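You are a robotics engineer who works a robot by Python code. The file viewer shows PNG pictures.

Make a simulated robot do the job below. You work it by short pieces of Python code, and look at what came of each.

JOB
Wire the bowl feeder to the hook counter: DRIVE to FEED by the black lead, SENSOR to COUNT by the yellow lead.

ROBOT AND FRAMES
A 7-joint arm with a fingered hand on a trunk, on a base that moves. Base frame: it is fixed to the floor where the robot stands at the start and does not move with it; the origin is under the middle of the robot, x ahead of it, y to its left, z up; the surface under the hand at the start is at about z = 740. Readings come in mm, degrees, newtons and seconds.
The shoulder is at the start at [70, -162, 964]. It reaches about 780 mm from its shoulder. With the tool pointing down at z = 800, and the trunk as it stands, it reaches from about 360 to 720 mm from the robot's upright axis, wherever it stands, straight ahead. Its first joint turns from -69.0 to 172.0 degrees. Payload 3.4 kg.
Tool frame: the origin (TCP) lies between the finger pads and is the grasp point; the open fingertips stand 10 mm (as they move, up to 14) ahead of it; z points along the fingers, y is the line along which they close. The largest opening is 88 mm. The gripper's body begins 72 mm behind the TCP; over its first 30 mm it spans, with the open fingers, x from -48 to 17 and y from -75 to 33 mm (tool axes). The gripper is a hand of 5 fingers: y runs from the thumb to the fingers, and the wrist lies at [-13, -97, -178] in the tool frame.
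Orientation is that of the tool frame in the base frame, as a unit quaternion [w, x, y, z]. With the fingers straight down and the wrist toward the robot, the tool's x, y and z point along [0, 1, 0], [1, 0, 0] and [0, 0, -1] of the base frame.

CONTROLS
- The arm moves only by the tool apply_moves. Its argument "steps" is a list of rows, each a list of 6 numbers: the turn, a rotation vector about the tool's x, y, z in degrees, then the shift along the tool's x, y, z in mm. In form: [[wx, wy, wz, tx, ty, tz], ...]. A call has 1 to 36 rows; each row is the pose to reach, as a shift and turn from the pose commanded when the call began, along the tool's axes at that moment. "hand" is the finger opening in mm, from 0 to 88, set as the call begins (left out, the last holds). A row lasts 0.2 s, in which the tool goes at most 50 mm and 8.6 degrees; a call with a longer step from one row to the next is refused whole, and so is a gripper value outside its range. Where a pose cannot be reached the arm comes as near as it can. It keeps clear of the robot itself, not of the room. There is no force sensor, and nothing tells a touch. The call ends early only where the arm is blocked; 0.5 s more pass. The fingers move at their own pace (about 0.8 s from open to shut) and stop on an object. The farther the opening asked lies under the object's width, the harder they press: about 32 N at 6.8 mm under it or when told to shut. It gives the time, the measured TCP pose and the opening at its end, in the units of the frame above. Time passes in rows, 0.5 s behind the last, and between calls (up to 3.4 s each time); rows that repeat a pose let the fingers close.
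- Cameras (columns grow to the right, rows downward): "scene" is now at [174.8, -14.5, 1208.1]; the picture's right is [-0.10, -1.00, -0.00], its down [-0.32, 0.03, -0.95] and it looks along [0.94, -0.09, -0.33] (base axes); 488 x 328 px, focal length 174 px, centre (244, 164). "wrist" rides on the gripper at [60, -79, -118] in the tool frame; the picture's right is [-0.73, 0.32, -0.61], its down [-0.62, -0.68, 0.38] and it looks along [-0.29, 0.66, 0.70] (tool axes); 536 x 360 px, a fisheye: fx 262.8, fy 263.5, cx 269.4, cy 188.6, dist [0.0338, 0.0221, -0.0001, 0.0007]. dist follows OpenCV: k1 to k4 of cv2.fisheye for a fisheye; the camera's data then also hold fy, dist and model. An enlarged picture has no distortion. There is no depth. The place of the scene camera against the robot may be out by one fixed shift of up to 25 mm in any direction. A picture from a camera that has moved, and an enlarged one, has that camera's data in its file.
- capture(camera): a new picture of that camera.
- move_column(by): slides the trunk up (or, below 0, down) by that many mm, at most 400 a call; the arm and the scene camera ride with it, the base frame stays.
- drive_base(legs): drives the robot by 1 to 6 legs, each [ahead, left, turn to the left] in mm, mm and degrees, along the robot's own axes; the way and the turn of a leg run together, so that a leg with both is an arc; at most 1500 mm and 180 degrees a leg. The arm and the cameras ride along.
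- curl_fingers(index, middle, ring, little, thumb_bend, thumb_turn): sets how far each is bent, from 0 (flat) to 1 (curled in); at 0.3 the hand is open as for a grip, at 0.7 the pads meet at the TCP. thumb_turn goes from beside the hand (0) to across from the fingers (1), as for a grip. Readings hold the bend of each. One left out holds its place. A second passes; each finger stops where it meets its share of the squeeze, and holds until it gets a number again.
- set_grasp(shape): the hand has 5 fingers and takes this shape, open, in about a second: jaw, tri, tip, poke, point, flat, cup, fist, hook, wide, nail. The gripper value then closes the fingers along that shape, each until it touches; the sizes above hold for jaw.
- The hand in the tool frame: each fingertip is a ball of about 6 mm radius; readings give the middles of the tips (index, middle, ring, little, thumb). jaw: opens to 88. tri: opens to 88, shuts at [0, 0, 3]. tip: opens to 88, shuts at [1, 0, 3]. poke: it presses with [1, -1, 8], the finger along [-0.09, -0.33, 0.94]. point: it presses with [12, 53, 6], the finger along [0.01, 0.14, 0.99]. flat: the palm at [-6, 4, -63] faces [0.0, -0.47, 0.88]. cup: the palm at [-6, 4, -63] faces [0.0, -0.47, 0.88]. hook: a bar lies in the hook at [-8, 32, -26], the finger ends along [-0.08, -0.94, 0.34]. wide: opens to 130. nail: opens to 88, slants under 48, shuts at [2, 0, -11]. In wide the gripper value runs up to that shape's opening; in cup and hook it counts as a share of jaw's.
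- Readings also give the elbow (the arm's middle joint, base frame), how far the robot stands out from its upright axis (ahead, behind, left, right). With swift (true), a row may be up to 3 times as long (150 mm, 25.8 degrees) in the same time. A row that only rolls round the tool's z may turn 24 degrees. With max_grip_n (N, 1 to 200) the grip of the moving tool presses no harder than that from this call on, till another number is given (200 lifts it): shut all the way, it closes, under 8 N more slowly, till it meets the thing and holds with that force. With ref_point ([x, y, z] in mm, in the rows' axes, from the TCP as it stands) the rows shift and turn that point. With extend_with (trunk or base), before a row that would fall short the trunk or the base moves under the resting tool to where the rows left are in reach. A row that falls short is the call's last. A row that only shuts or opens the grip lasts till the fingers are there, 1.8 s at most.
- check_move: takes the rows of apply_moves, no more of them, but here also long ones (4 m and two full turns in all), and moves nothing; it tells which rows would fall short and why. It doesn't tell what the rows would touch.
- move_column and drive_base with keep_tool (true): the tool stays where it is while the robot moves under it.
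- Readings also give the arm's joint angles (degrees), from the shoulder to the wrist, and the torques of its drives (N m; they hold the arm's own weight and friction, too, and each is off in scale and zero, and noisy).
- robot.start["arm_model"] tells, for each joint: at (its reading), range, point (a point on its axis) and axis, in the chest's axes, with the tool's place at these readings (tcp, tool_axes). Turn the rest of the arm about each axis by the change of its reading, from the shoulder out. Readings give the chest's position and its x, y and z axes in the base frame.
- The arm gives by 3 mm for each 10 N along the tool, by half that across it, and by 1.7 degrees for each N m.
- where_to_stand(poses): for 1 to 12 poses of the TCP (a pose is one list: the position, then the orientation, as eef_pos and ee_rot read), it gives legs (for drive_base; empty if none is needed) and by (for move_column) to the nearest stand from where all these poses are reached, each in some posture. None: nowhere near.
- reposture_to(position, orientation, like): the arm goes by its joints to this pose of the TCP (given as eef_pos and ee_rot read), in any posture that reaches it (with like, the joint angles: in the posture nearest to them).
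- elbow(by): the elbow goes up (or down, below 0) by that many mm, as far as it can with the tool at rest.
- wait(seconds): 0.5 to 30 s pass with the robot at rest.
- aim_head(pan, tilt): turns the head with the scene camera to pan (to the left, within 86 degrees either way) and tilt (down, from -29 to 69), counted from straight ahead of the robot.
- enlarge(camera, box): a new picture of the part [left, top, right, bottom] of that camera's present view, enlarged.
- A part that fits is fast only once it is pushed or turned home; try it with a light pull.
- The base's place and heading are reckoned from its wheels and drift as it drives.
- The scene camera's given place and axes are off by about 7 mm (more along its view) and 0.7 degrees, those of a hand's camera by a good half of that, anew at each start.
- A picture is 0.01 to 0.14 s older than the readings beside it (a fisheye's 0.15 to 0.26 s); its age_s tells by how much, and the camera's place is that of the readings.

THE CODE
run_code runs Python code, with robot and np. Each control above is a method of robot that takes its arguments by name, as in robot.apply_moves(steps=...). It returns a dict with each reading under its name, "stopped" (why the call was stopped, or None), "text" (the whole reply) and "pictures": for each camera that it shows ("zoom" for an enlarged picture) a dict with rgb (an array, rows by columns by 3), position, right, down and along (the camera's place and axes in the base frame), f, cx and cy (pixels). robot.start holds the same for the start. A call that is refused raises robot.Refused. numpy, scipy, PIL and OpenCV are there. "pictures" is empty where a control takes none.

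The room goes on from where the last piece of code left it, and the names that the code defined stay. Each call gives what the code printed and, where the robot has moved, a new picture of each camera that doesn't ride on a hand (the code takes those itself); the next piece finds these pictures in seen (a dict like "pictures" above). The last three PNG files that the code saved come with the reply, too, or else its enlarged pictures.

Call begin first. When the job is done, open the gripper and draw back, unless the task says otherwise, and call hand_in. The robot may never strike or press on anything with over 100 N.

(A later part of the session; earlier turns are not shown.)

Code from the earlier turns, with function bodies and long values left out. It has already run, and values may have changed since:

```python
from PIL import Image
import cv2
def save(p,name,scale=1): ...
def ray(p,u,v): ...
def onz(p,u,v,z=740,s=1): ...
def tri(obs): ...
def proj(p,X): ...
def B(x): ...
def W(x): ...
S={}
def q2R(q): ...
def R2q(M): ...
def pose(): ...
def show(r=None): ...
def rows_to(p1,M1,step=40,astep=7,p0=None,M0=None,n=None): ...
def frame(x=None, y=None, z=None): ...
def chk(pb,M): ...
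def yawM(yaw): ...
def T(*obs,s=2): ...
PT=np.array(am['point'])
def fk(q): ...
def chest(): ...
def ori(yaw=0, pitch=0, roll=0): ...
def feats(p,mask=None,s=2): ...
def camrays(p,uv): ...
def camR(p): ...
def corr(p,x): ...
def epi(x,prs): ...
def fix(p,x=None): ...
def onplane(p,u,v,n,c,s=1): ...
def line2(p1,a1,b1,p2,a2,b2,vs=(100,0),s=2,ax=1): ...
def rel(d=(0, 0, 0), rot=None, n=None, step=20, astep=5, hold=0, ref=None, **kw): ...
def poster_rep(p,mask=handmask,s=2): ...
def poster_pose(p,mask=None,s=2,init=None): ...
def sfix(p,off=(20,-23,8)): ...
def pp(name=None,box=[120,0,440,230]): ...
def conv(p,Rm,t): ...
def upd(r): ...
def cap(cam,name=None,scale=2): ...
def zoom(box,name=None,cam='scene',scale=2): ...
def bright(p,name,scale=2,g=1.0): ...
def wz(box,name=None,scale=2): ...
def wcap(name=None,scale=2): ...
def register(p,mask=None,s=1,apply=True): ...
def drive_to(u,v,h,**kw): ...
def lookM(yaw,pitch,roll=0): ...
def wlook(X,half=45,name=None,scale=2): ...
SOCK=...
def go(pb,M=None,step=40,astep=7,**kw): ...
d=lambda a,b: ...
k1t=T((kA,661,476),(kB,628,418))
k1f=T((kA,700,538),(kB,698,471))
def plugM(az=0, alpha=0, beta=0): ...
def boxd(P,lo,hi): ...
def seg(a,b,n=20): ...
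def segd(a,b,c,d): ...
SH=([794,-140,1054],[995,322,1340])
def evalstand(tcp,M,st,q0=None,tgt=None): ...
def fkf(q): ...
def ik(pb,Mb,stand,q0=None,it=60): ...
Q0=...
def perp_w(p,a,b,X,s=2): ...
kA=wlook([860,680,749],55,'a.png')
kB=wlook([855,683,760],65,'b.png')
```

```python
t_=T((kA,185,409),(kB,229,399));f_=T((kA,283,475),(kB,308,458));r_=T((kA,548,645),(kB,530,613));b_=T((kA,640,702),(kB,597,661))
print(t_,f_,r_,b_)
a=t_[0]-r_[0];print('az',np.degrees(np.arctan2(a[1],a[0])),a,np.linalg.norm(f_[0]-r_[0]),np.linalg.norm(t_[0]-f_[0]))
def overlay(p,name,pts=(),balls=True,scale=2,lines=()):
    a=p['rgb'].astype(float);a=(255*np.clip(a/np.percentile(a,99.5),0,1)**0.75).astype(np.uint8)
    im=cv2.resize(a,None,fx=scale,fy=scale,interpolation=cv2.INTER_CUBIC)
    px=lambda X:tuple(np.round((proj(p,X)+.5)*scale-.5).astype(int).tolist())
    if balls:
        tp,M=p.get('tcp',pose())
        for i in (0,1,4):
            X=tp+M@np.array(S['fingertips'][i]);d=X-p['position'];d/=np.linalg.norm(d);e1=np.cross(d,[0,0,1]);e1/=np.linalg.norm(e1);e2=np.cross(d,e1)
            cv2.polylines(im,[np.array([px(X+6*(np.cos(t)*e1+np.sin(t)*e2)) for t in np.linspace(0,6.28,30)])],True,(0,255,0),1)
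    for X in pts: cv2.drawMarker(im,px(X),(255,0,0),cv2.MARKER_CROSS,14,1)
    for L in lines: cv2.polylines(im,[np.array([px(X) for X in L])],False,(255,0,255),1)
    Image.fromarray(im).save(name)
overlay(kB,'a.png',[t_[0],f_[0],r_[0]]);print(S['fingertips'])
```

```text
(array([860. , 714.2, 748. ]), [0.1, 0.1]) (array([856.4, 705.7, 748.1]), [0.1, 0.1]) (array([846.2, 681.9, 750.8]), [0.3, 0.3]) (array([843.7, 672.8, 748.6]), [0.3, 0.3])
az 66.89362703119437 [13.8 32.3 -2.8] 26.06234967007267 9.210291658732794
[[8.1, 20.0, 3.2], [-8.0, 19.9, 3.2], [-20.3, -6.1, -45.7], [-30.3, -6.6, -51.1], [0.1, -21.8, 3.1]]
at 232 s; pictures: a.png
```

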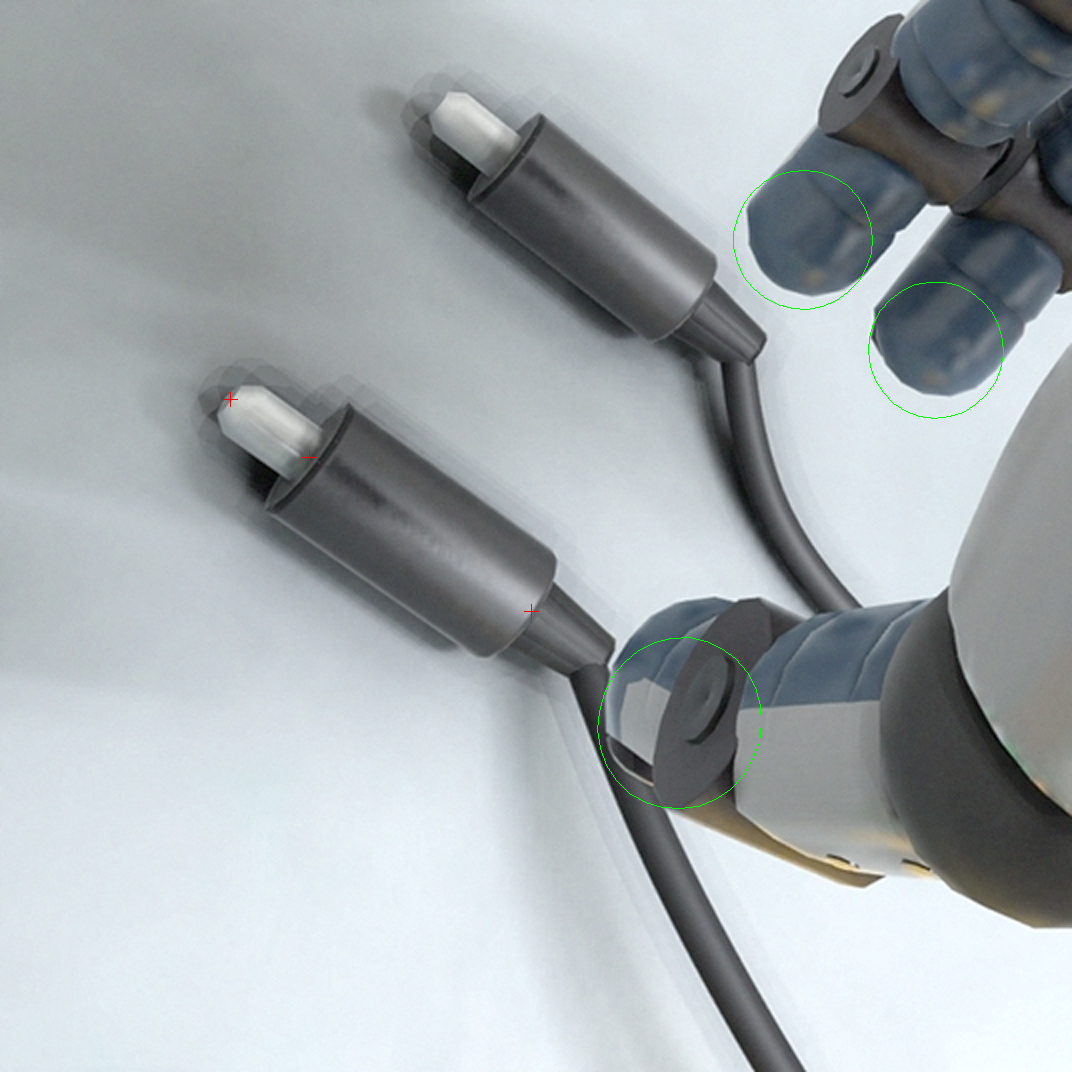

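```python
ax=np.array([np.cos(np.radians(67)),np.sin(np.radians(67)),0]);g=f_[0]-14.3*ax;print(g)
go([g[0],g[1],768],plugM(67),step=15,hand=24); show()
p=pose()[0];rel((g[0]-p[0],g[1]-p[1],754-p[2]),n=3); show(); upd(robot.wait(seconds=.5));print(S['joint torques'],S['fingertips'])
kC=wlook(pose()[0],55);overlay(kC,'a.png',[t_[0],f_[0],r_[0]])
```

```text
[850.9 692.6 748.1]
t 233.3 tcp(bench) [852.1 692.9 770. ] x [ 0.39  0.92 -0.  ] y [ 0.92 -0.39  0.  ] z [ 0. -0. -1.] w 25.1 stopped None
  joints [98.9, 49.8, -126.9, 84.0, 58.5, -66.0, 106.7] elbow [ 630.1  523.5 1071.6] robot [177.2 677.9] 34.39 chest z 1054.7999999999997
t 234.3 tcp(bench) [850.1 693.4 752.8] x [ 0.39  0.92 -0.  ] y [ 0.92 -0.39  0.  ] z [ 0. -0. -1.] w 25.1 stopped None
  joints [96.4, 49.1, -126.7, 83.2, 57.1, -64.8, 108.4] elbow [ 633.7  530.5 1062.8] robot [177.2 677.9] 34.39 chest z 1054.7999999999997
[10.1, -0.93, 5.16, -0.5, -0.46, -0.13, 0.07] [[6.9, 18.4, 3.2], [-8.2, 18.3, 2.0], [-20.3, -6.1, -45.7], [-30.7, -6.6, -52.2], [-0.6, -18.2, 2.0]]
at 235 s; pictures: scene, a.png
```

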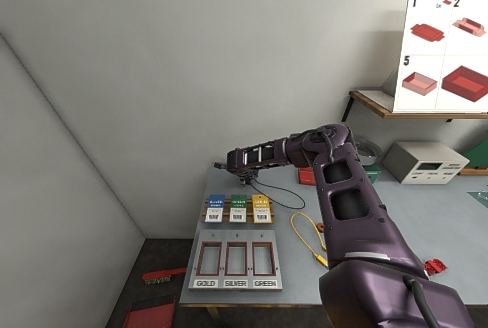

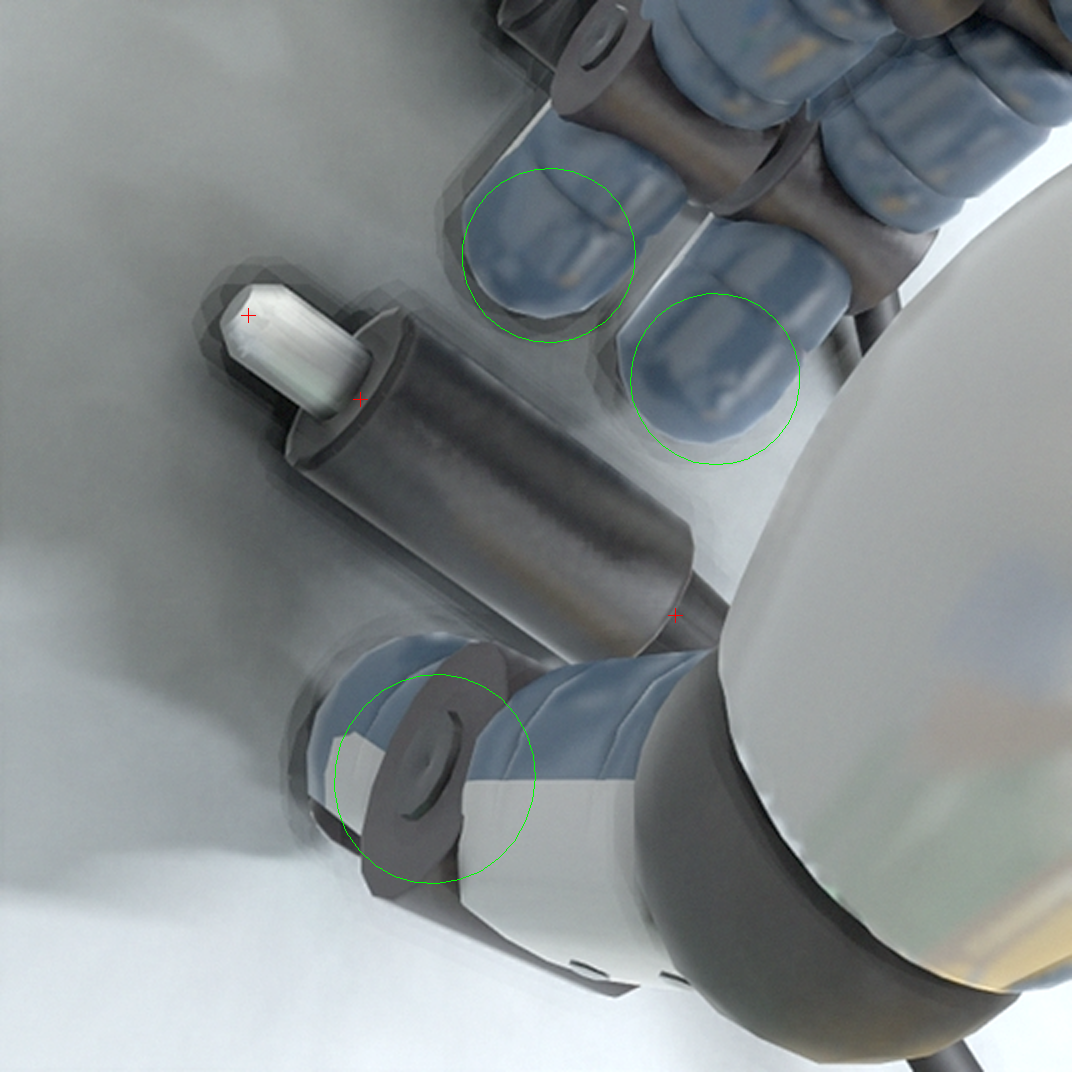

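```python
rel((0,0,-2),n=1); show(); print(S['joint torques'])
rel(hand=0,max_grip_n=20,hold=2); show(); upd(robot.wait(seconds=.5)); print(S['joint torques'],S['fingertips'])
INBOX=[215,175,305,265]
kD=wz(INBOX);overlay(kD,'a.png',[t_[0],f_[0],r_[0]])
rel((0,0,25),n=4); show(); upd(robot.wait(seconds=.5)); print(S['fingertips'])
kE=wz(INBOX);overlay(kE,'b.png')
```

```text
t 235.2 tcp(bench) [849.4 692.3 753.6] x [ 0.39  0.92 -0.  ] y [ 0.92 -0.39  0.  ] z [ 0.   -0.01 -1.  ] w 25.1 stopped None
  joints [96.3, 49.1, -126.7, 83.2, 57.1, -64.7, 108.4] elbow [ 633.7  530.5 1062.8] robot [177.2 677.9] 34.39 chest z 1054.7999999999997
[9.53, -1.95, 5.15, -0.71, -0.43, -0.11, 0.17]
t 237.0 tcp(bench) [849.2 694.3 752.9] x [ 0.39  0.92 -0.  ] y [ 0.92 -0.39  0.  ] z [ 0. -0. -1.] w 6.1 stopped None
  joints [96.4, 49.2, -126.7, 83.2, 57.0, -64.8, 108.4] elbow [ 630.7  527.6 1063.2] robot [177.2 677.9] 34.39 chest z 1054.8999999999999
[7.89, -2.07, 3.6, 0.19, 0.01, -0.02, 0.08] [[6.6, 7.7, 3.3], [-8.5, 6.8, 3.0], [-19.6, -4.7, -52.5], [-30.0, -6.7, -57.6], [1.3, -9.4, 1.7]]
t 238.8 tcp(bench) [850.8 695.  776.6] x [ 0.39  0.92 -0.  ] y [ 0.92 -0.39  0.  ] z [ 0. -0. -1.] w 0.2 stopped None
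  joints [99.2, 50.4, -125.6, 85.0, 58.4, -67.5, 106.2] elbow [ 631.   521.2 1071.5] robot [177.2 677.9] 34.39 chest z 1055.4999999999998
[[7.0, 1.5, 3.5], [-7.4, -0.8, 2.4], [-21.7, -5.1, -50.5], [-29.8, -6.8, -56.6], [-0.4, 1.4, 0.5]]
at 239 s; pictures: scene, a.png, b.png
```

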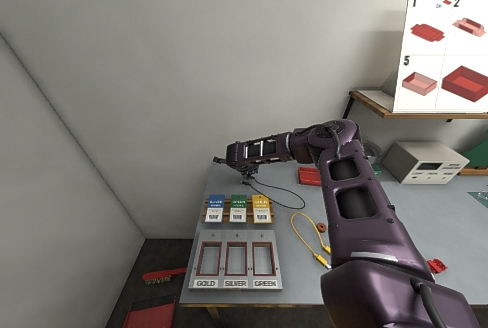

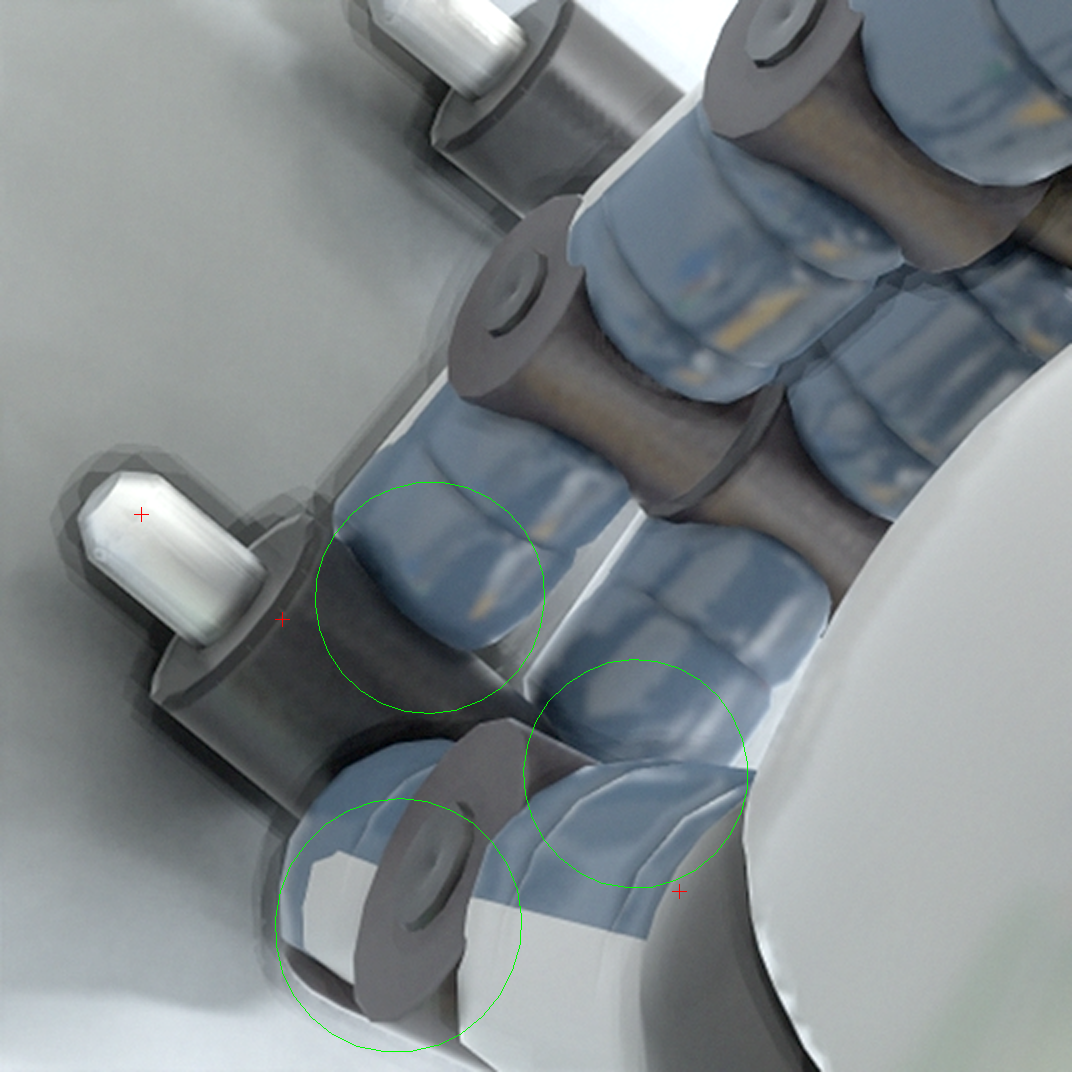

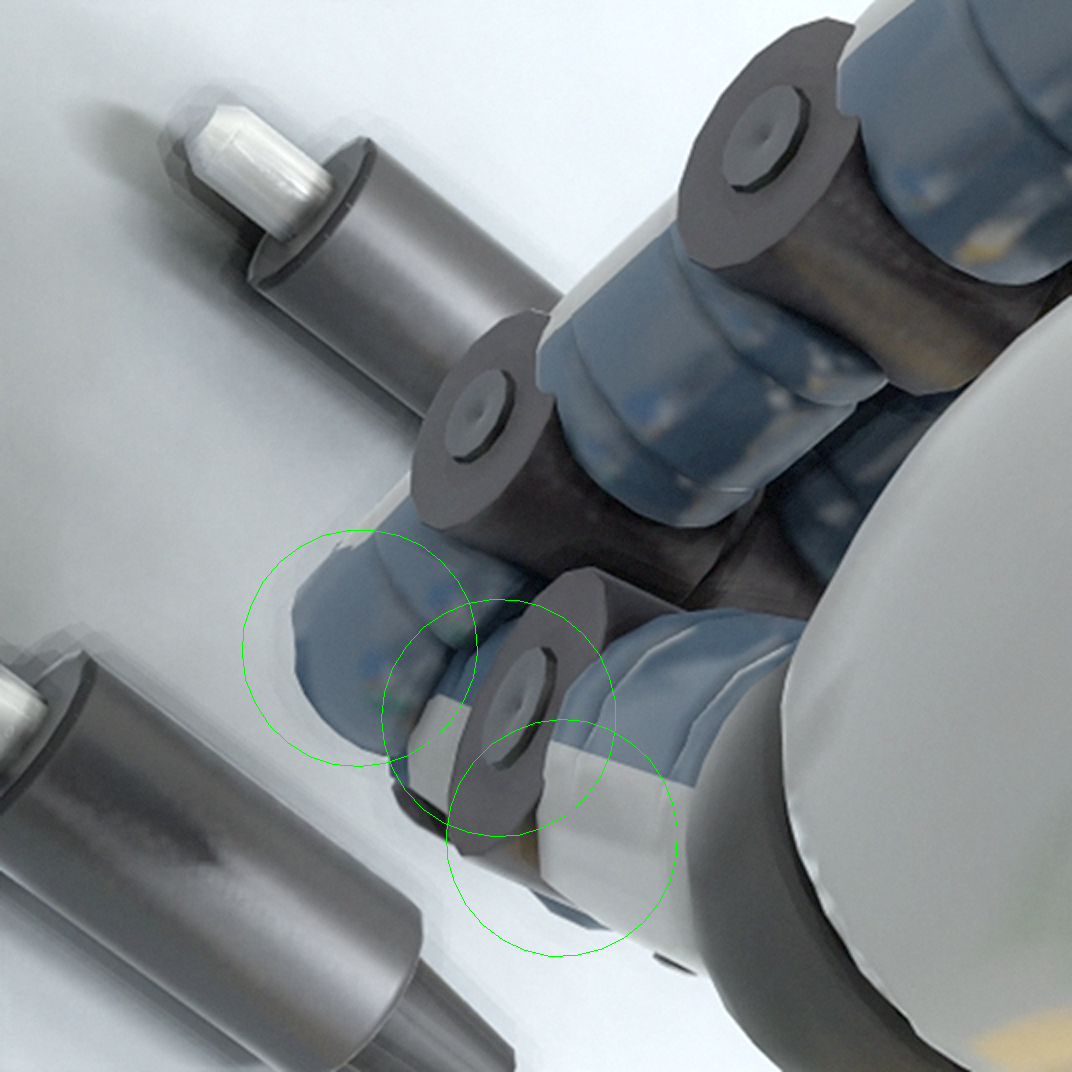

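```python
rel(hand=24); 
rel((0,0,-20),n=3); show(); print(S['joint torques'])
for i in range(2):
    rel((0,0,-3),n=1); print(B(pose()[0]),S['joint angles'],S['joint torques'],S['fingertips'])
upd(robot.wait(seconds=.5)); kC=wz(INBOX);overlay(kC,'a.png',[t_[0],f_[0],r_[0]],scale=1.5)
rel(hand=0,max_grip_n=5,hold=3); show(); upd(robot.wait(seconds=.5)); print(S['joint torques'],S['fingertips'])
kD=wz(INBOX);overlay(kD,'b.png',[t_[0],f_[0],r_[0]],scale=1.5)
```

```text
t 241.6 tcp(bench) [849.1 693.3 755.9] x [ 0.39  0.92 -0.  ] y [ 0.92 -0.39  0.  ] z [ 0.   -0.01 -1.  ] w 24.1 stopped None
  joints [96.3, 49.6, -125.5, 83.8, 56.8, -65.9, 107.9] elbow [ 630.8  525.3 1064. ] robot [177.2 677.9] 34.39 chest z 1055.4999999999998
[9.94, -0.87, 5.13, -0.33, -0.49, -0.12, 0.2]
[849.2 694.7 754.2] [95.9, 49.5, -125.4, 83.6, 56.6, -65.7, 108.1] [9.28, -1.69, 5.48, -0.71, -0.55, -0.05, 0.17] [[7.8, 17.8, 2.9], [-7.8, 18.3, 2.8], [-20.7, -6.2, -47.5], [-31.1, -6.7, -52.7], [-0.1, -18.5, 3.1]]
[849.1 693.6 751. ] [95.4, 49.3, -125.4, 83.2, 56.4, -65.4, 108.3] [9.18, -1.84, 4.99, -0.76, -0.37, -0.05, 0.13] [[7.8, 17.8, 2.9], [-7.8, 18.3, 2.8], [-20.7, -6.2, -47.5], [-31.1, -6.7, -52.7], [-0.1, -18.5, 3.1]]
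t 245.2 tcp(bench) [849.1 693.7 751.3] x [ 0.39  0.92 -0.  ] y [ 0.92 -0.39  0.  ] z [ 0.   -0.01 -1.  ] w 7.8 stopped None
  joints [95.4, 49.3, -125.4, 83.2, 56.5, -65.4, 108.3] elbow [ 632.   526.8 1062.2] robot [177.2 677.9] 34.39 chest z 1055.4999999999998
[9.64, -1.34, 5.05, -0.44, -0.39, -0.13, 0.08] [[7.0, 9.8, 2.8], [-6.9, 9.3, 2.7], [-20.6, -5.2, -53.0], [-30.6, -5.1, -57.9], [0.3, -10.7, 2.6]]
at 246 s; pictures: scene, a.png, b.png
```

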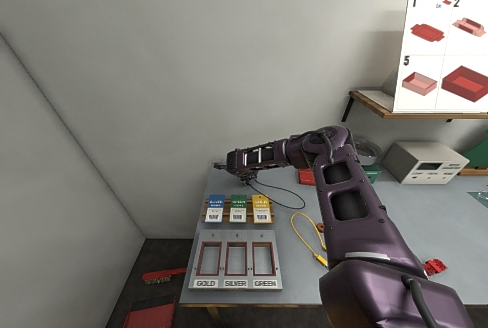

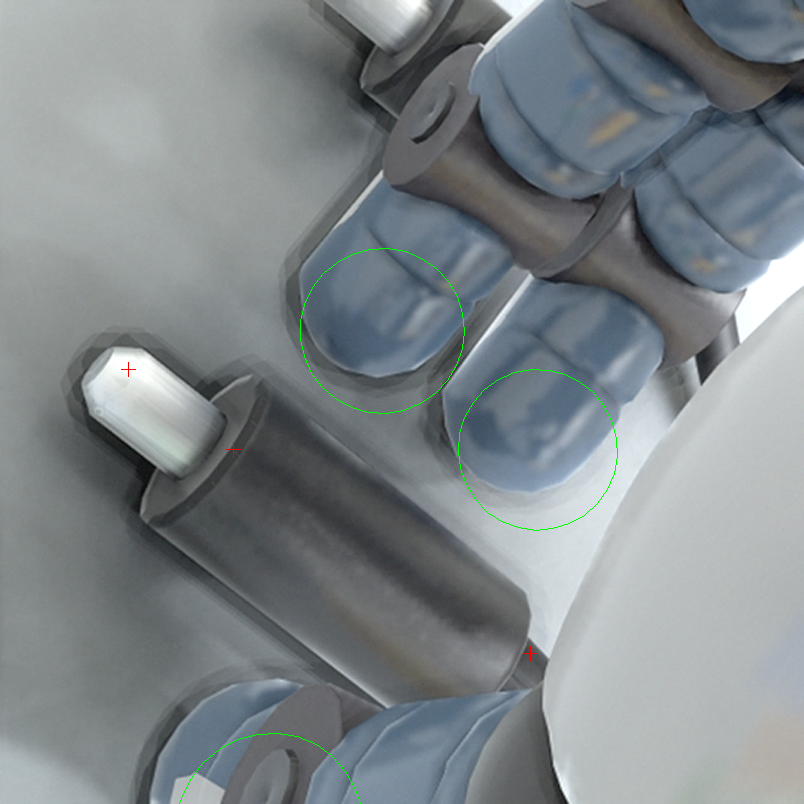

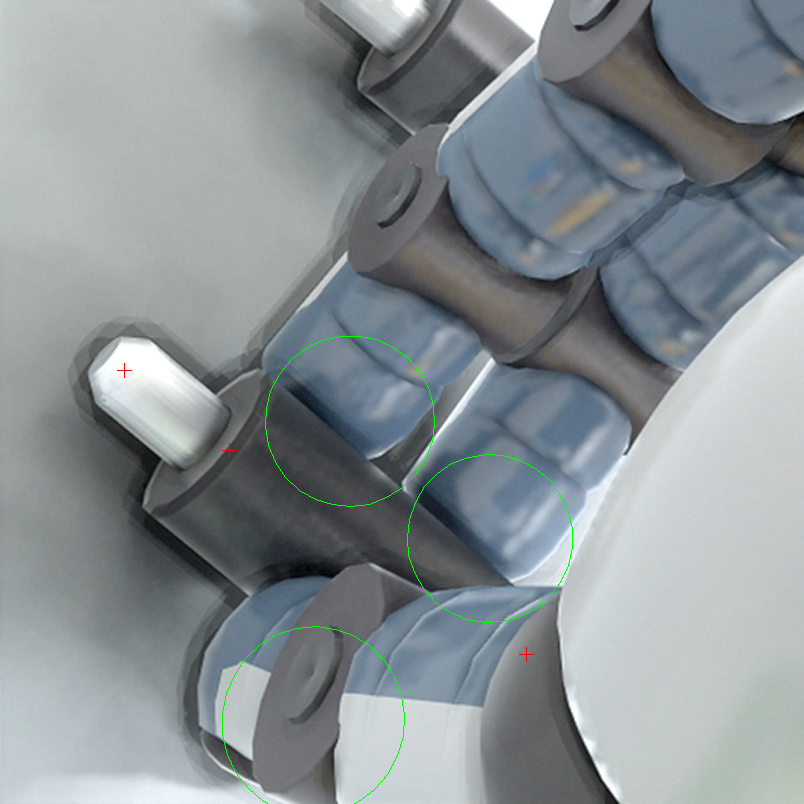

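```python
rel(hand=22)
def tq(): 
    return np.array(S['joint torques'])
for i in range(4):
    rel((0,0,-1.5),n=1); print(pose()[0],S['joint angles'],S['joint torques'],S['fingertips'][0],S['fingertips'][4])
    if tq()[0]<6.5: break
upd(robot.wait(seconds=.5)); kC=wz(INBOX);overlay(kC,'a.png',[t_[0],f_[0],r_[0]],scale=1.5)
```

```text
[849.  693.6 750.8] [95.2, 49.3, -125.3, 83.0, 56.4, -65.2, 108.3] [8.43, -0.32, 4.07, -0.7, -0.29, -0.12, 0.1] [7.1, 17.1, 3.0] [0.0, -18.0, 2.8]
[849.5 693.4 750.4] [95.1, 49.2, -125.3, 83.0, 56.2, -65.1, 108.4] [7.06, -1.2, 3.47, -0.46, -0.02, 0.04, 0.09] [7.1, 17.1, 3.0] [0.5, -17.2, 1.5]
[849.2 693.5 750.6] [95.0, 49.3, -125.2, 82.8, 56.4, -65.0, 108.2] [6.62, 0.07, 2.66, 0.58, 0.28, -0.1, -0.03] [7.1, 17.1, 3.0] [0.3, -17.3, 2.3]
[849.2 693.5 750.6] [95.0, 49.3, -125.1, 82.8, 56.4, -65.0, 108.2] [5.2, -1.17, 2.34, 0.18, 0.21, 0.1, 0.06] [7.1, 17.1, 3.0] [0.3, -16.6, 1.6]
at 250 s; pictures: scene, a.png
```

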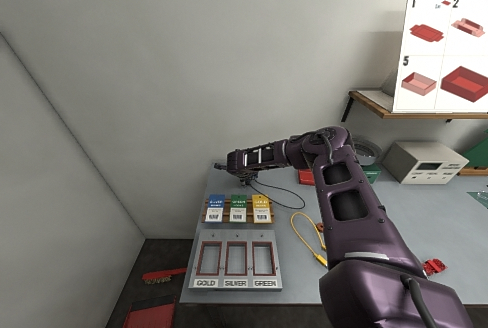

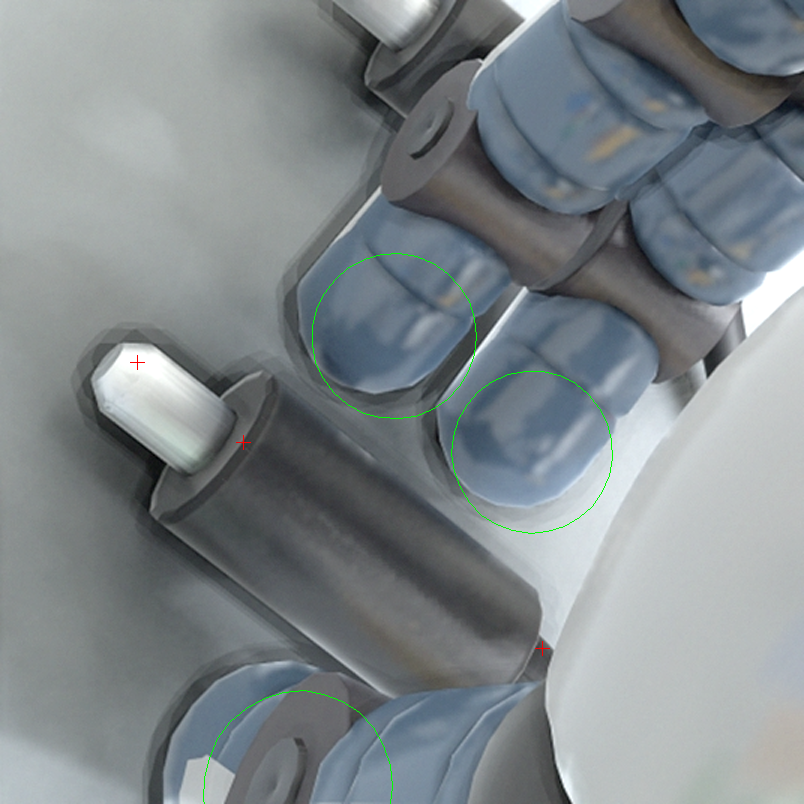

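```python
rel((0,0,2),n=1)
rel(hand=0,max_grip_n=6,hold=3); show(); upd(robot.wait(seconds=.5)); print(S['joint torques'],S['fingertips'])
kD=wz(INBOX);overlay(kD,'a.png',[t_[0],f_[0],r_[0]],scale=1.5)
rel((0,0,20),n=5); show(); upd(robot.wait(seconds=.5)); print(S['fingertips'])
kE=wz(INBOX);overlay(kE,'b.png',scale=1.5)
```

```text
t 251.6 tcp(bench) [849.4 694.6 750.8] x [0.39 0.92 0.  ] y [ 0.92 -0.39 -0.  ] z [-0.  0. -1.] w 4.1 stopped None
  joints [95.0, 49.3, -125.0, 82.9, 56.5, -65.0, 108.1] elbow [ 633.1  526.7 1055.5] robot [177.1 678. ] 34.39 chest z 1054.4999999999998
[6.45, -0.06, 1.96, -1.05, -0.26, -0.25, 0.04] [[7.3, 7.9, 3.3], [-7.0, 8.2, 3.7], [-21.1, -6.2, -52.0], [-30.5, -7.1, -57.3], [-0.6, -12.4, 2.8]]
t 254.1 tcp(bench) [849.3 694.2 766.2] x [ 0.39  0.92 -0.  ] y [ 0.92 -0.39  0.  ] z [ 0. -0. -1.] w 3.4 stopped None
  joints [97.1, 50.4, -124.3, 84.8, 57.0, -67.4, 106.9] elbow [ 633.1  524.1 1067.9] robot [177.2 677.9] 34.39 chest z 1053.3999999999999
[[7.8, 8.2, 2.7], [-7.6, 7.8, 3.8], [-21.7, -5.4, -54.2], [-32.0, -5.4, -59.2], [-0.6, -12.4, 2.8]]
at 255 s; pictures: scene, a.png, b.png
```

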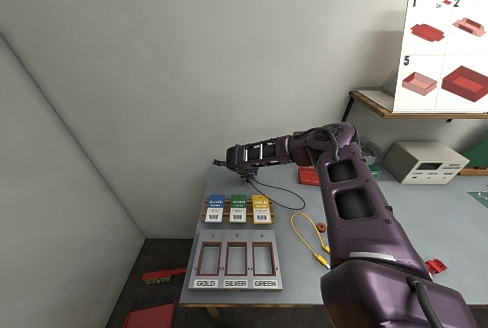

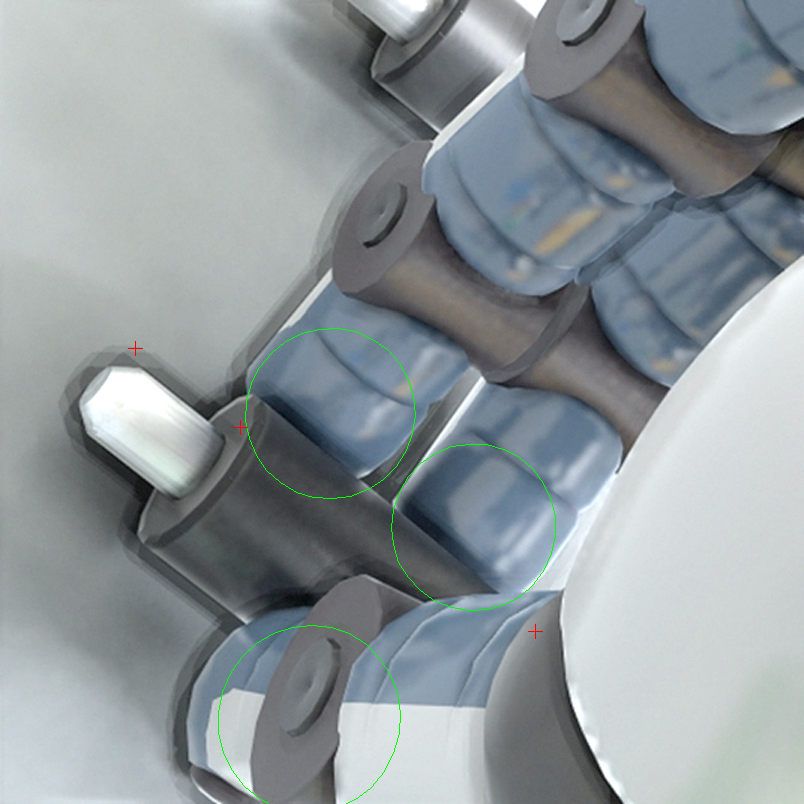

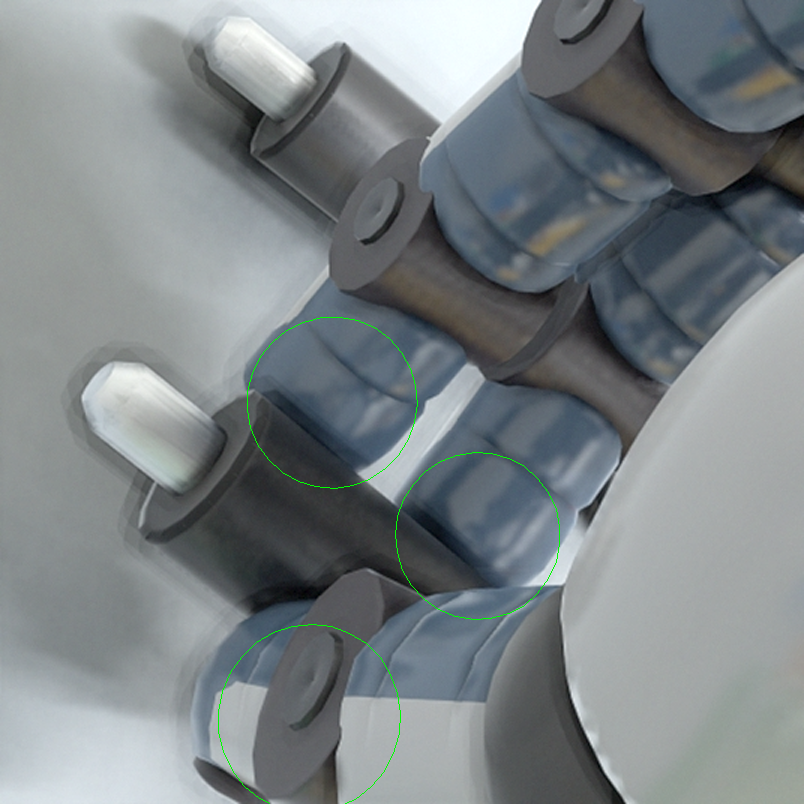

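```python
ims=[kE['rgb']]
for fN in (10,15):
    rel(hand=0,max_grip_n=fN,hold=4); upd(robot.wait(seconds=.5)); print(fN,S['gripper_width'],S['fingertips'])
    kF=wz(INBOX); ims.append(kF['rgb'])
def mont(ims,name):
    out=[(255*np.clip(a/np.percentile(a,99.5),0,1)**0.75).astype(np.uint8) for a in ims]
    Image.fromarray(np.hstack(out)).save(name)
mont(ims,'a.png')
```

```text
10 2.3 [[7.2, 8.0, 3.6], [-7.6, 7.8, 3.8], [-21.4, -4.1, -55.3], [-32.0, -5.4, -59.2], [-0.2, -11.0, 3.9]]
15 2.5 [[6.3, 8.7, 3.3], [-9.9, 7.2, 4.5], [-21.4, -4.1, -55.3], [-32.0, -5.4, -59.2], [-0.3, -11.3, 3.0]]
at 258 s; pictures: scene, a.png
```

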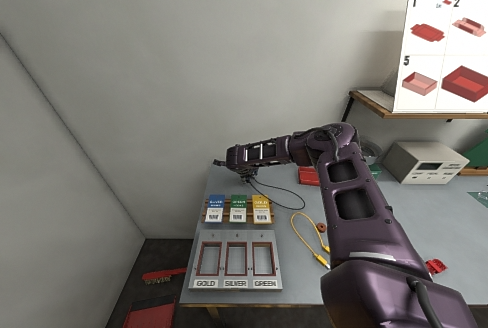

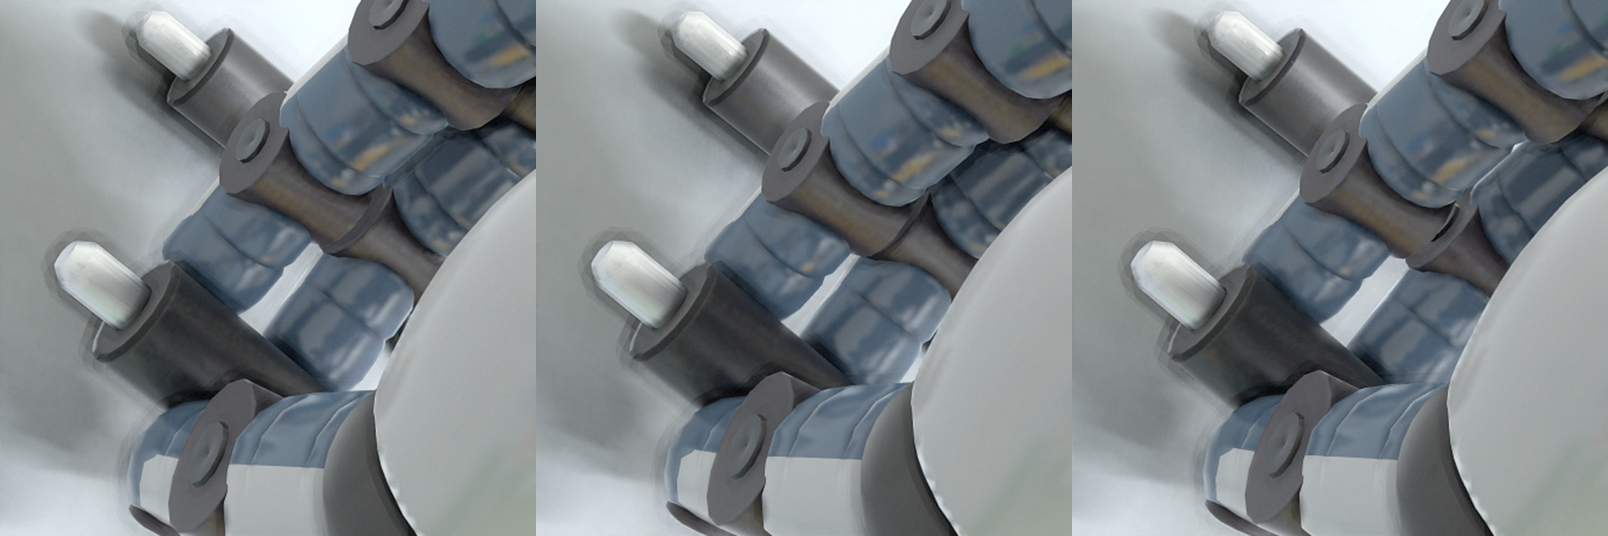

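```python
rel((0,-20,110),n=8,hand=0,max_grip_n=10); 
rel((-20,-60,110),n=8); show(); upd(robot.wait(seconds=.5)); print(S['fingertips'])
kF=wz(INBOX); mont([kE['rgb'],kF['rgb']],'a.png')
z=zoom([190,110,350,270],'b.png')
```

```text
t 263.0 tcp(bench) [828.7 615.7 986.3] x [ 0.39  0.92 -0.  ] y [ 0.92 -0.39  0.  ] z [ 0. -0. -1.] w 2.7 stopped None
  joints [143.3, 60.6, -141.8, 96.2, 75.5, -81.1, 85.6] elbow [ 576.2  435.9 1173.8] robot [177.2 677.9] 34.39 chest z 1053.1999999999998
[[8.1, 8.2, 2.8], [-6.8, 8.0, 4.5], [-21.4, -4.1, -55.3], [-32.0, -5.4, -59.2], [-0.7, -11.9, 3.0]]
at 266 s; pictures: scene, a.png, b.png
```

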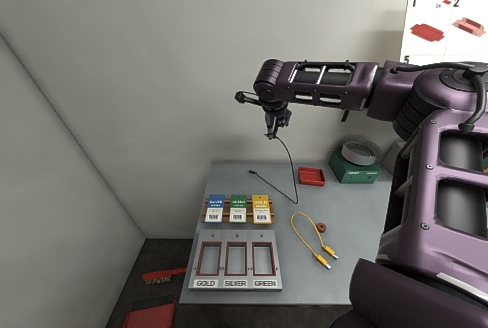

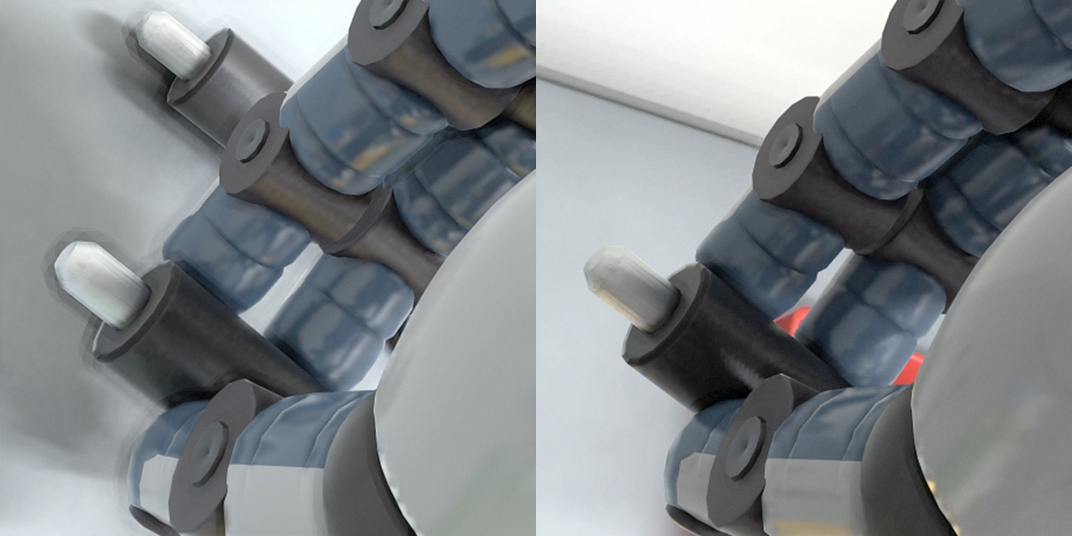

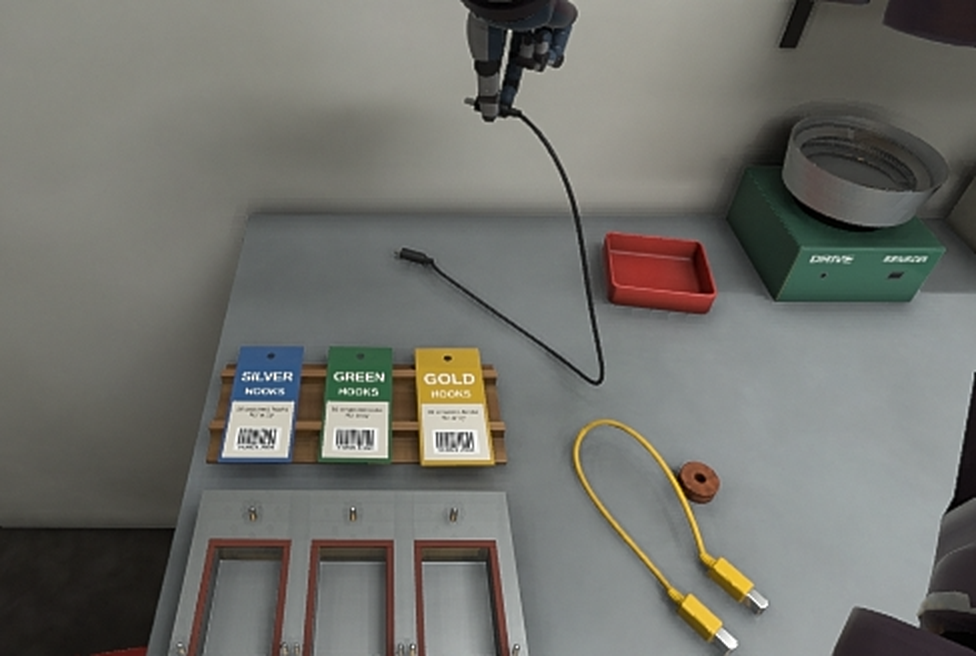

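```python
rel((25,0,0),n=2)
r=upd(robot.move_column(by=150)); upd(robot.wait(seconds=.5)); z=zoom([170,100,350,300],'a.png',scale=1.5)
r=upd(robot.move_column(by=150)); upd(robot.wait(seconds=1)); show(); print(S['fingertips'])
z=zoom([170,100,350,300],'b.png',scale=1.5)
kF=wz(INBOX); mont([kE['rgb'],kF['rgb']],'c.png')
```

```text
t 279.5 tcp(bench) [ 855.7  614.1 1286.1] x [ 0.39  0.92 -0.  ] y [ 0.92 -0.39  0.  ] z [ 0. -0. -1.] w 1.7 stopped None
  joints [139.8, 57.9, -141.2, 88.5, 77.2, -77.7, 81.7] elbow [ 576.5  450.5 1478.8] robot [177.2 677.9] 34.39 chest z 1352.3999999999999
[[7.0, 8.7, 3.1], [-6.5, 7.0, 3.9], [-21.4, -4.1, -55.3], [-32.0, -5.4, -59.2], [0.9, -12.0, 3.7]]
at 281 s; pictures: scene, a.png, b.png, c.png
```

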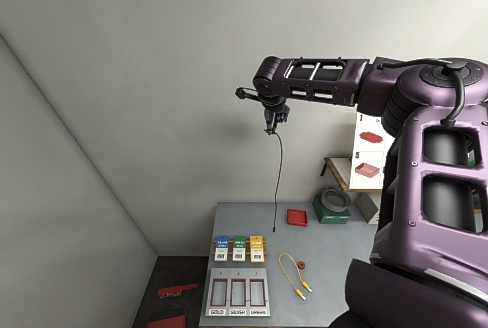

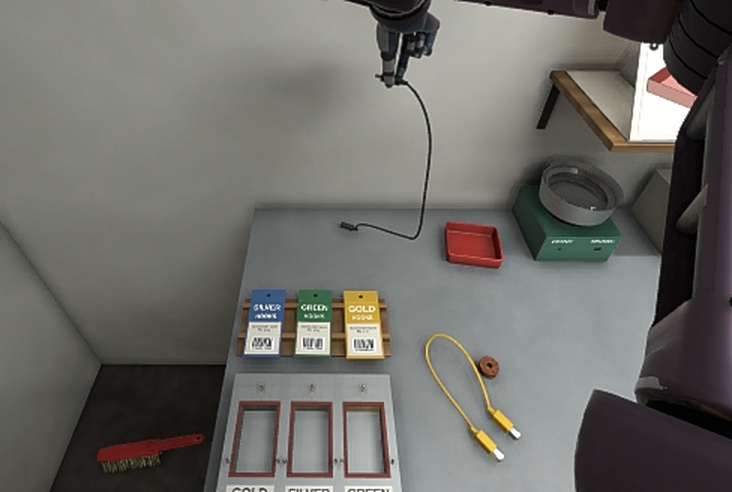

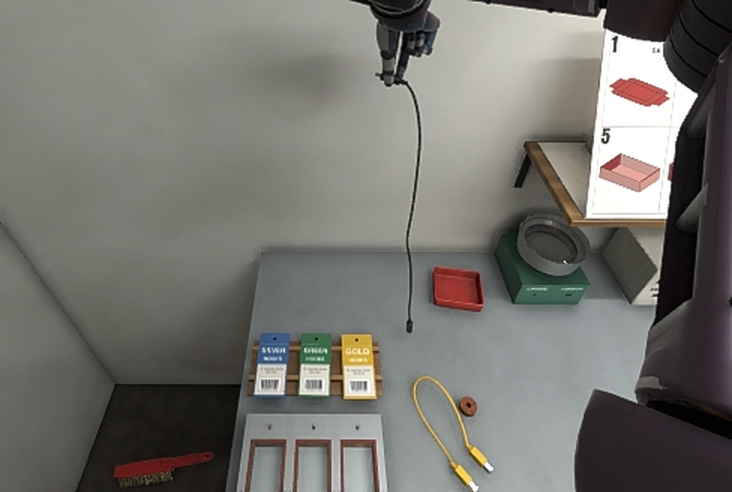

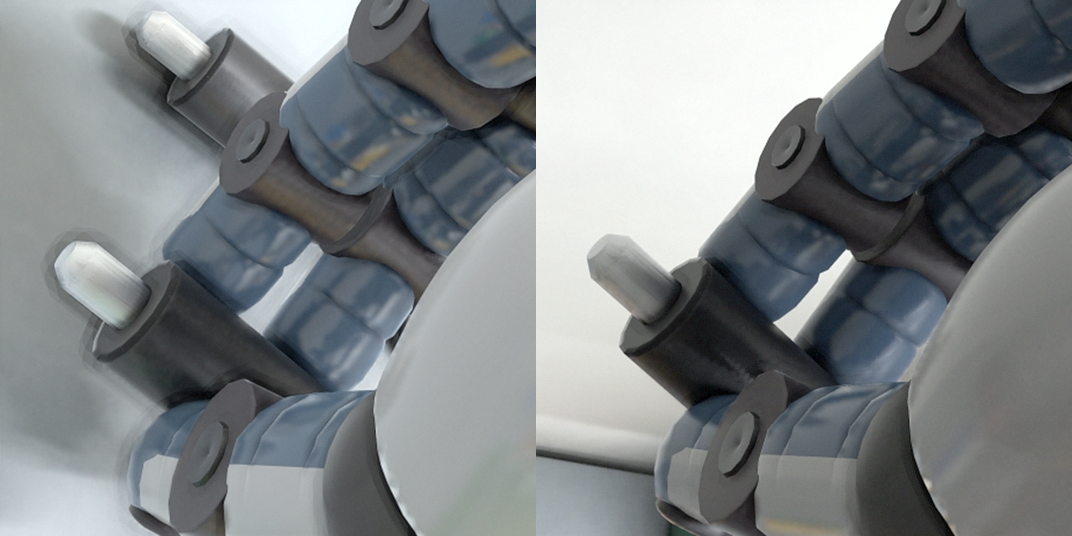

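```python
r=upd(robot.move_column(by=60))
rel((-110,-40,0),n=6); show()
for st in [(180,540,38,1410),(180,500,30,1410)]:
    for pb,az in [([775,140,1300],45),([740,100,1200],45)]:
        q,e,pts,m=ik(pb,plugM(az),st);print(st,pb,q.round(0),round(e,1),round(m))
for st in [(180,540,38,1120),(180,540,45,1120),(180,500,38,1150),(185,560,45,1150)]:
    for pb in ([690,262,800],[841,262,781]):
      for be in (0,12):
        q,e,pts,m=ik(pb,plugM(0,0,be),st,[75,61,-119,47,74,-65,123]);print(st,pb,be,q.round(0),round(e,1),round(m),round(boxd(seg(pts[3],pts[5]),*SH)))
```

```text
['out of reach, approached as far as the arm can: row 3 (row 3: joint 3, 6 at its end (1 is at the shoulder); short by 21.0 mm and 0.0 degrees)']
t 286.1 tcp(bench) [ 818.5  600.4 1346.4] x [ 0.39  0.92 -0.  ] y [ 0.92 -0.39  0.  ] z [ 0. -0. -1.] w 3.4 stopped None
  joints [148.5, 62.7, -146.1, 99.8, 75.3, -81.5, 85.9] elbow [ 563.1  421.5 1533.7] robot [177.2 677.9] 34.39 chest z 1412.6999999999998
(180, 540, 38, 1410) [775, 140, 1300] [ 58. 117. -64.  88.  71. -68.  64.] 0.0 13
(180, 540, 38, 1410) [740, 100, 1200] [ 90. 120. -97.  90.  58. -63.  62.] 0.0 18
(180, 500, 30, 1410) [775, 140, 1300] [ 66. 101. -58.  94.  61. -81.  69.] 23.3 0
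(180, 500, 30, 1410) [740, 100, 1200] [ 91. 109. -97.  98.  54. -70.  73.] 0.0 11
(180, 540, 38, 1120) [690, 262, 800] 0 [ 41.  97. -77. 108.  62. -81. 149.] 28.7 0 144
(180, 540, 38, 1120) [690, 262, 800] 12 [ 56. 102. -90. 106.  69. -74. 141.] 0.0 7 131
(180, 540, 38, 1120) [841, 262, 781] 0 [  84.   70. -123.   56.   76.  -74.  124.] 0.0 7 68
(180, 540, 38, 1120) [841, 262, 781] 12 [  82.   74. -116.   54.   84.  -69.  114.] 0.0 12 55
(180, 540, 45, 1120) [690, 262, 800] 0 [ 37. 105. -82. 108.  65. -75. 152.] 0.0 6 144
(180, 540, 45, 1120) [690, 262, 800] 12 [ 52. 110. -94. 106.  71. -66. 141.] 0.0 15 131
(180, 540, 45, 1120) [841, 262, 781] 0 [  79.   80. -118.   59.   74.  -73.  124.] 0.0 8 68
(180, 540, 45, 1120) [841, 262, 781] 12 [  76.   84. -112.   56.   84.  -68.  113.] 0.0 13 54
(180, 500, 38, 1150) [690, 262, 800] 0 [  80.   89. -117.  107.   60.  -81.  155.] 46.5 0 143
(180, 500, 38, 1150) [690, 262, 800] 12 [  68.   95. -103.  106.   66.  -76.  148.] 0.0 5 131
(180, 500, 38, 1150) [841, 262, 781] 0 [  79.   63. -124.   54.   79.  -73.  129.] 0.0 8 61
(180, 500, 38, 1150) [841, 262, 781] 12 [  77.   69. -116.   54.   85.  -67.  120.] 0.0 14 50
(185, 560, 45, 1150) [690, 262, 800] 0 [  51.  103. -100.  104.   61.  -72.  151.] 0.0 9 144
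(185, 560, 45, 1150) [690, 262, 800] 12 [  59.  109. -106.  102.   69.  -61.  140.] 0.0 20 131
(185, 560, 45, 1150) [841, 262, 781] 0 [  69.   78. -115.   53.   78.  -67.  122.] 0.0 14 67
(185, 560, 45, 1150) [841, 262, 781] 12 [  66.   81. -110.   50.   91.  -61.  110.] 0.0 20 49
at 286 s; pictures: scene
```

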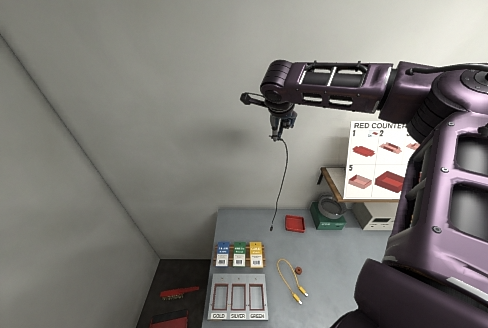

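```python
go([730,400,1340],plugM(75),step=25); show()
x,y,hh=S['robot x, y, heading'];a=np.radians(hh);d=np.array([183-x,560-y])
r=upd(robot.drive_base(legs=[[float(d@[np.cos(a),np.sin(a)]),float(d@[-np.sin(a),np.cos(a)]),0.]])); show()
r=upd(robot.drive_base(legs=[[0,0,10.]],keep_tool=True)); show()
go([750,150,1335],plugM(60),step=25); show()
r=upd(robot.aim_head(pan=-72,tilt=48)); print(S['fingertips'])
kF=wz(INBOX); mont([kE['rgb'],kF['rgb']],'c.png'); sc=sfix(cap('scene','a.png'))
```

```text
!! SHORT 219.0 8.2 [148.7, 63.3, -146.0, 99.9, 75.3, -81.4, 85.7]
t 289.3 tcp(bench) [ 818.4  600.3 1345.5] x [0.39 0.92 0.01] y [ 0.92 -0.39 -0.  ] z [ 0.    0.01 -1.  ] w 3.0 stopped None
  joints [148.7, 63.3, -146.0, 99.9, 75.3, -81.4, 85.7] elbow [ 562.1  417.  1529.3] robot [177.2 677.9] 34.39 chest z 1412.6999999999998
t 291.5 tcp(bench) [ 823.9  482.  1346. ] x [0.39 0.92 0.01] y [ 0.92 -0.39 -0.  ] z [ 0.    0.01 -1.  ] w 3.7 stopped None
  joints [148.7, 63.3, -146.0, 99.8, 75.3, -81.4, 85.7] elbow [ 564.8  300.  1530.4] robot [185.4 561.4] 34.59 chest z 1413.9999999999998
t 292.7 tcp(bench) [ 824.9  483.  1346. ] x [0.39 0.92 0.01] y [ 0.92 -0.39 -0.  ] z [ 0.    0.01 -1.  ] w 3.7 stopped None
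  joints [148.7, 63.4, -146.1, 99.7, 75.2, -81.3, 85.6] elbow [ 564.7  304.2 1534.1] robot [185.4 561.4] 34.69 chest z 1413.9999999999998
!! SHORT 340.2 6.8 [148.6, 63.6, -146.1, 99.6, 75.1, -81.2, 85.4]
t 293.6 tcp(bench) [ 826.2  481.5 1344.1] x [0.39 0.92 0.01] y [ 0.92 -0.39 -0.  ] z [ 0.    0.01 -1.  ] w 3.7 stopped None
  joints [148.6, 63.6, -146.1, 99.6, 75.1, -81.2, 85.4] elbow [ 569.4  303.  1531.7] robot [185.4 561.4] 34.69 chest z 1413.9999999999998
[[6.4, 5.8, 3.3], [-7.9, 7.0, 2.8], [-21.4, -4.1, -55.3], [-32.0, -5.4, -59.2], [-2.0, -13.1, 2.5]]
at 296 s; pictures: scene, c.png, a.png
```

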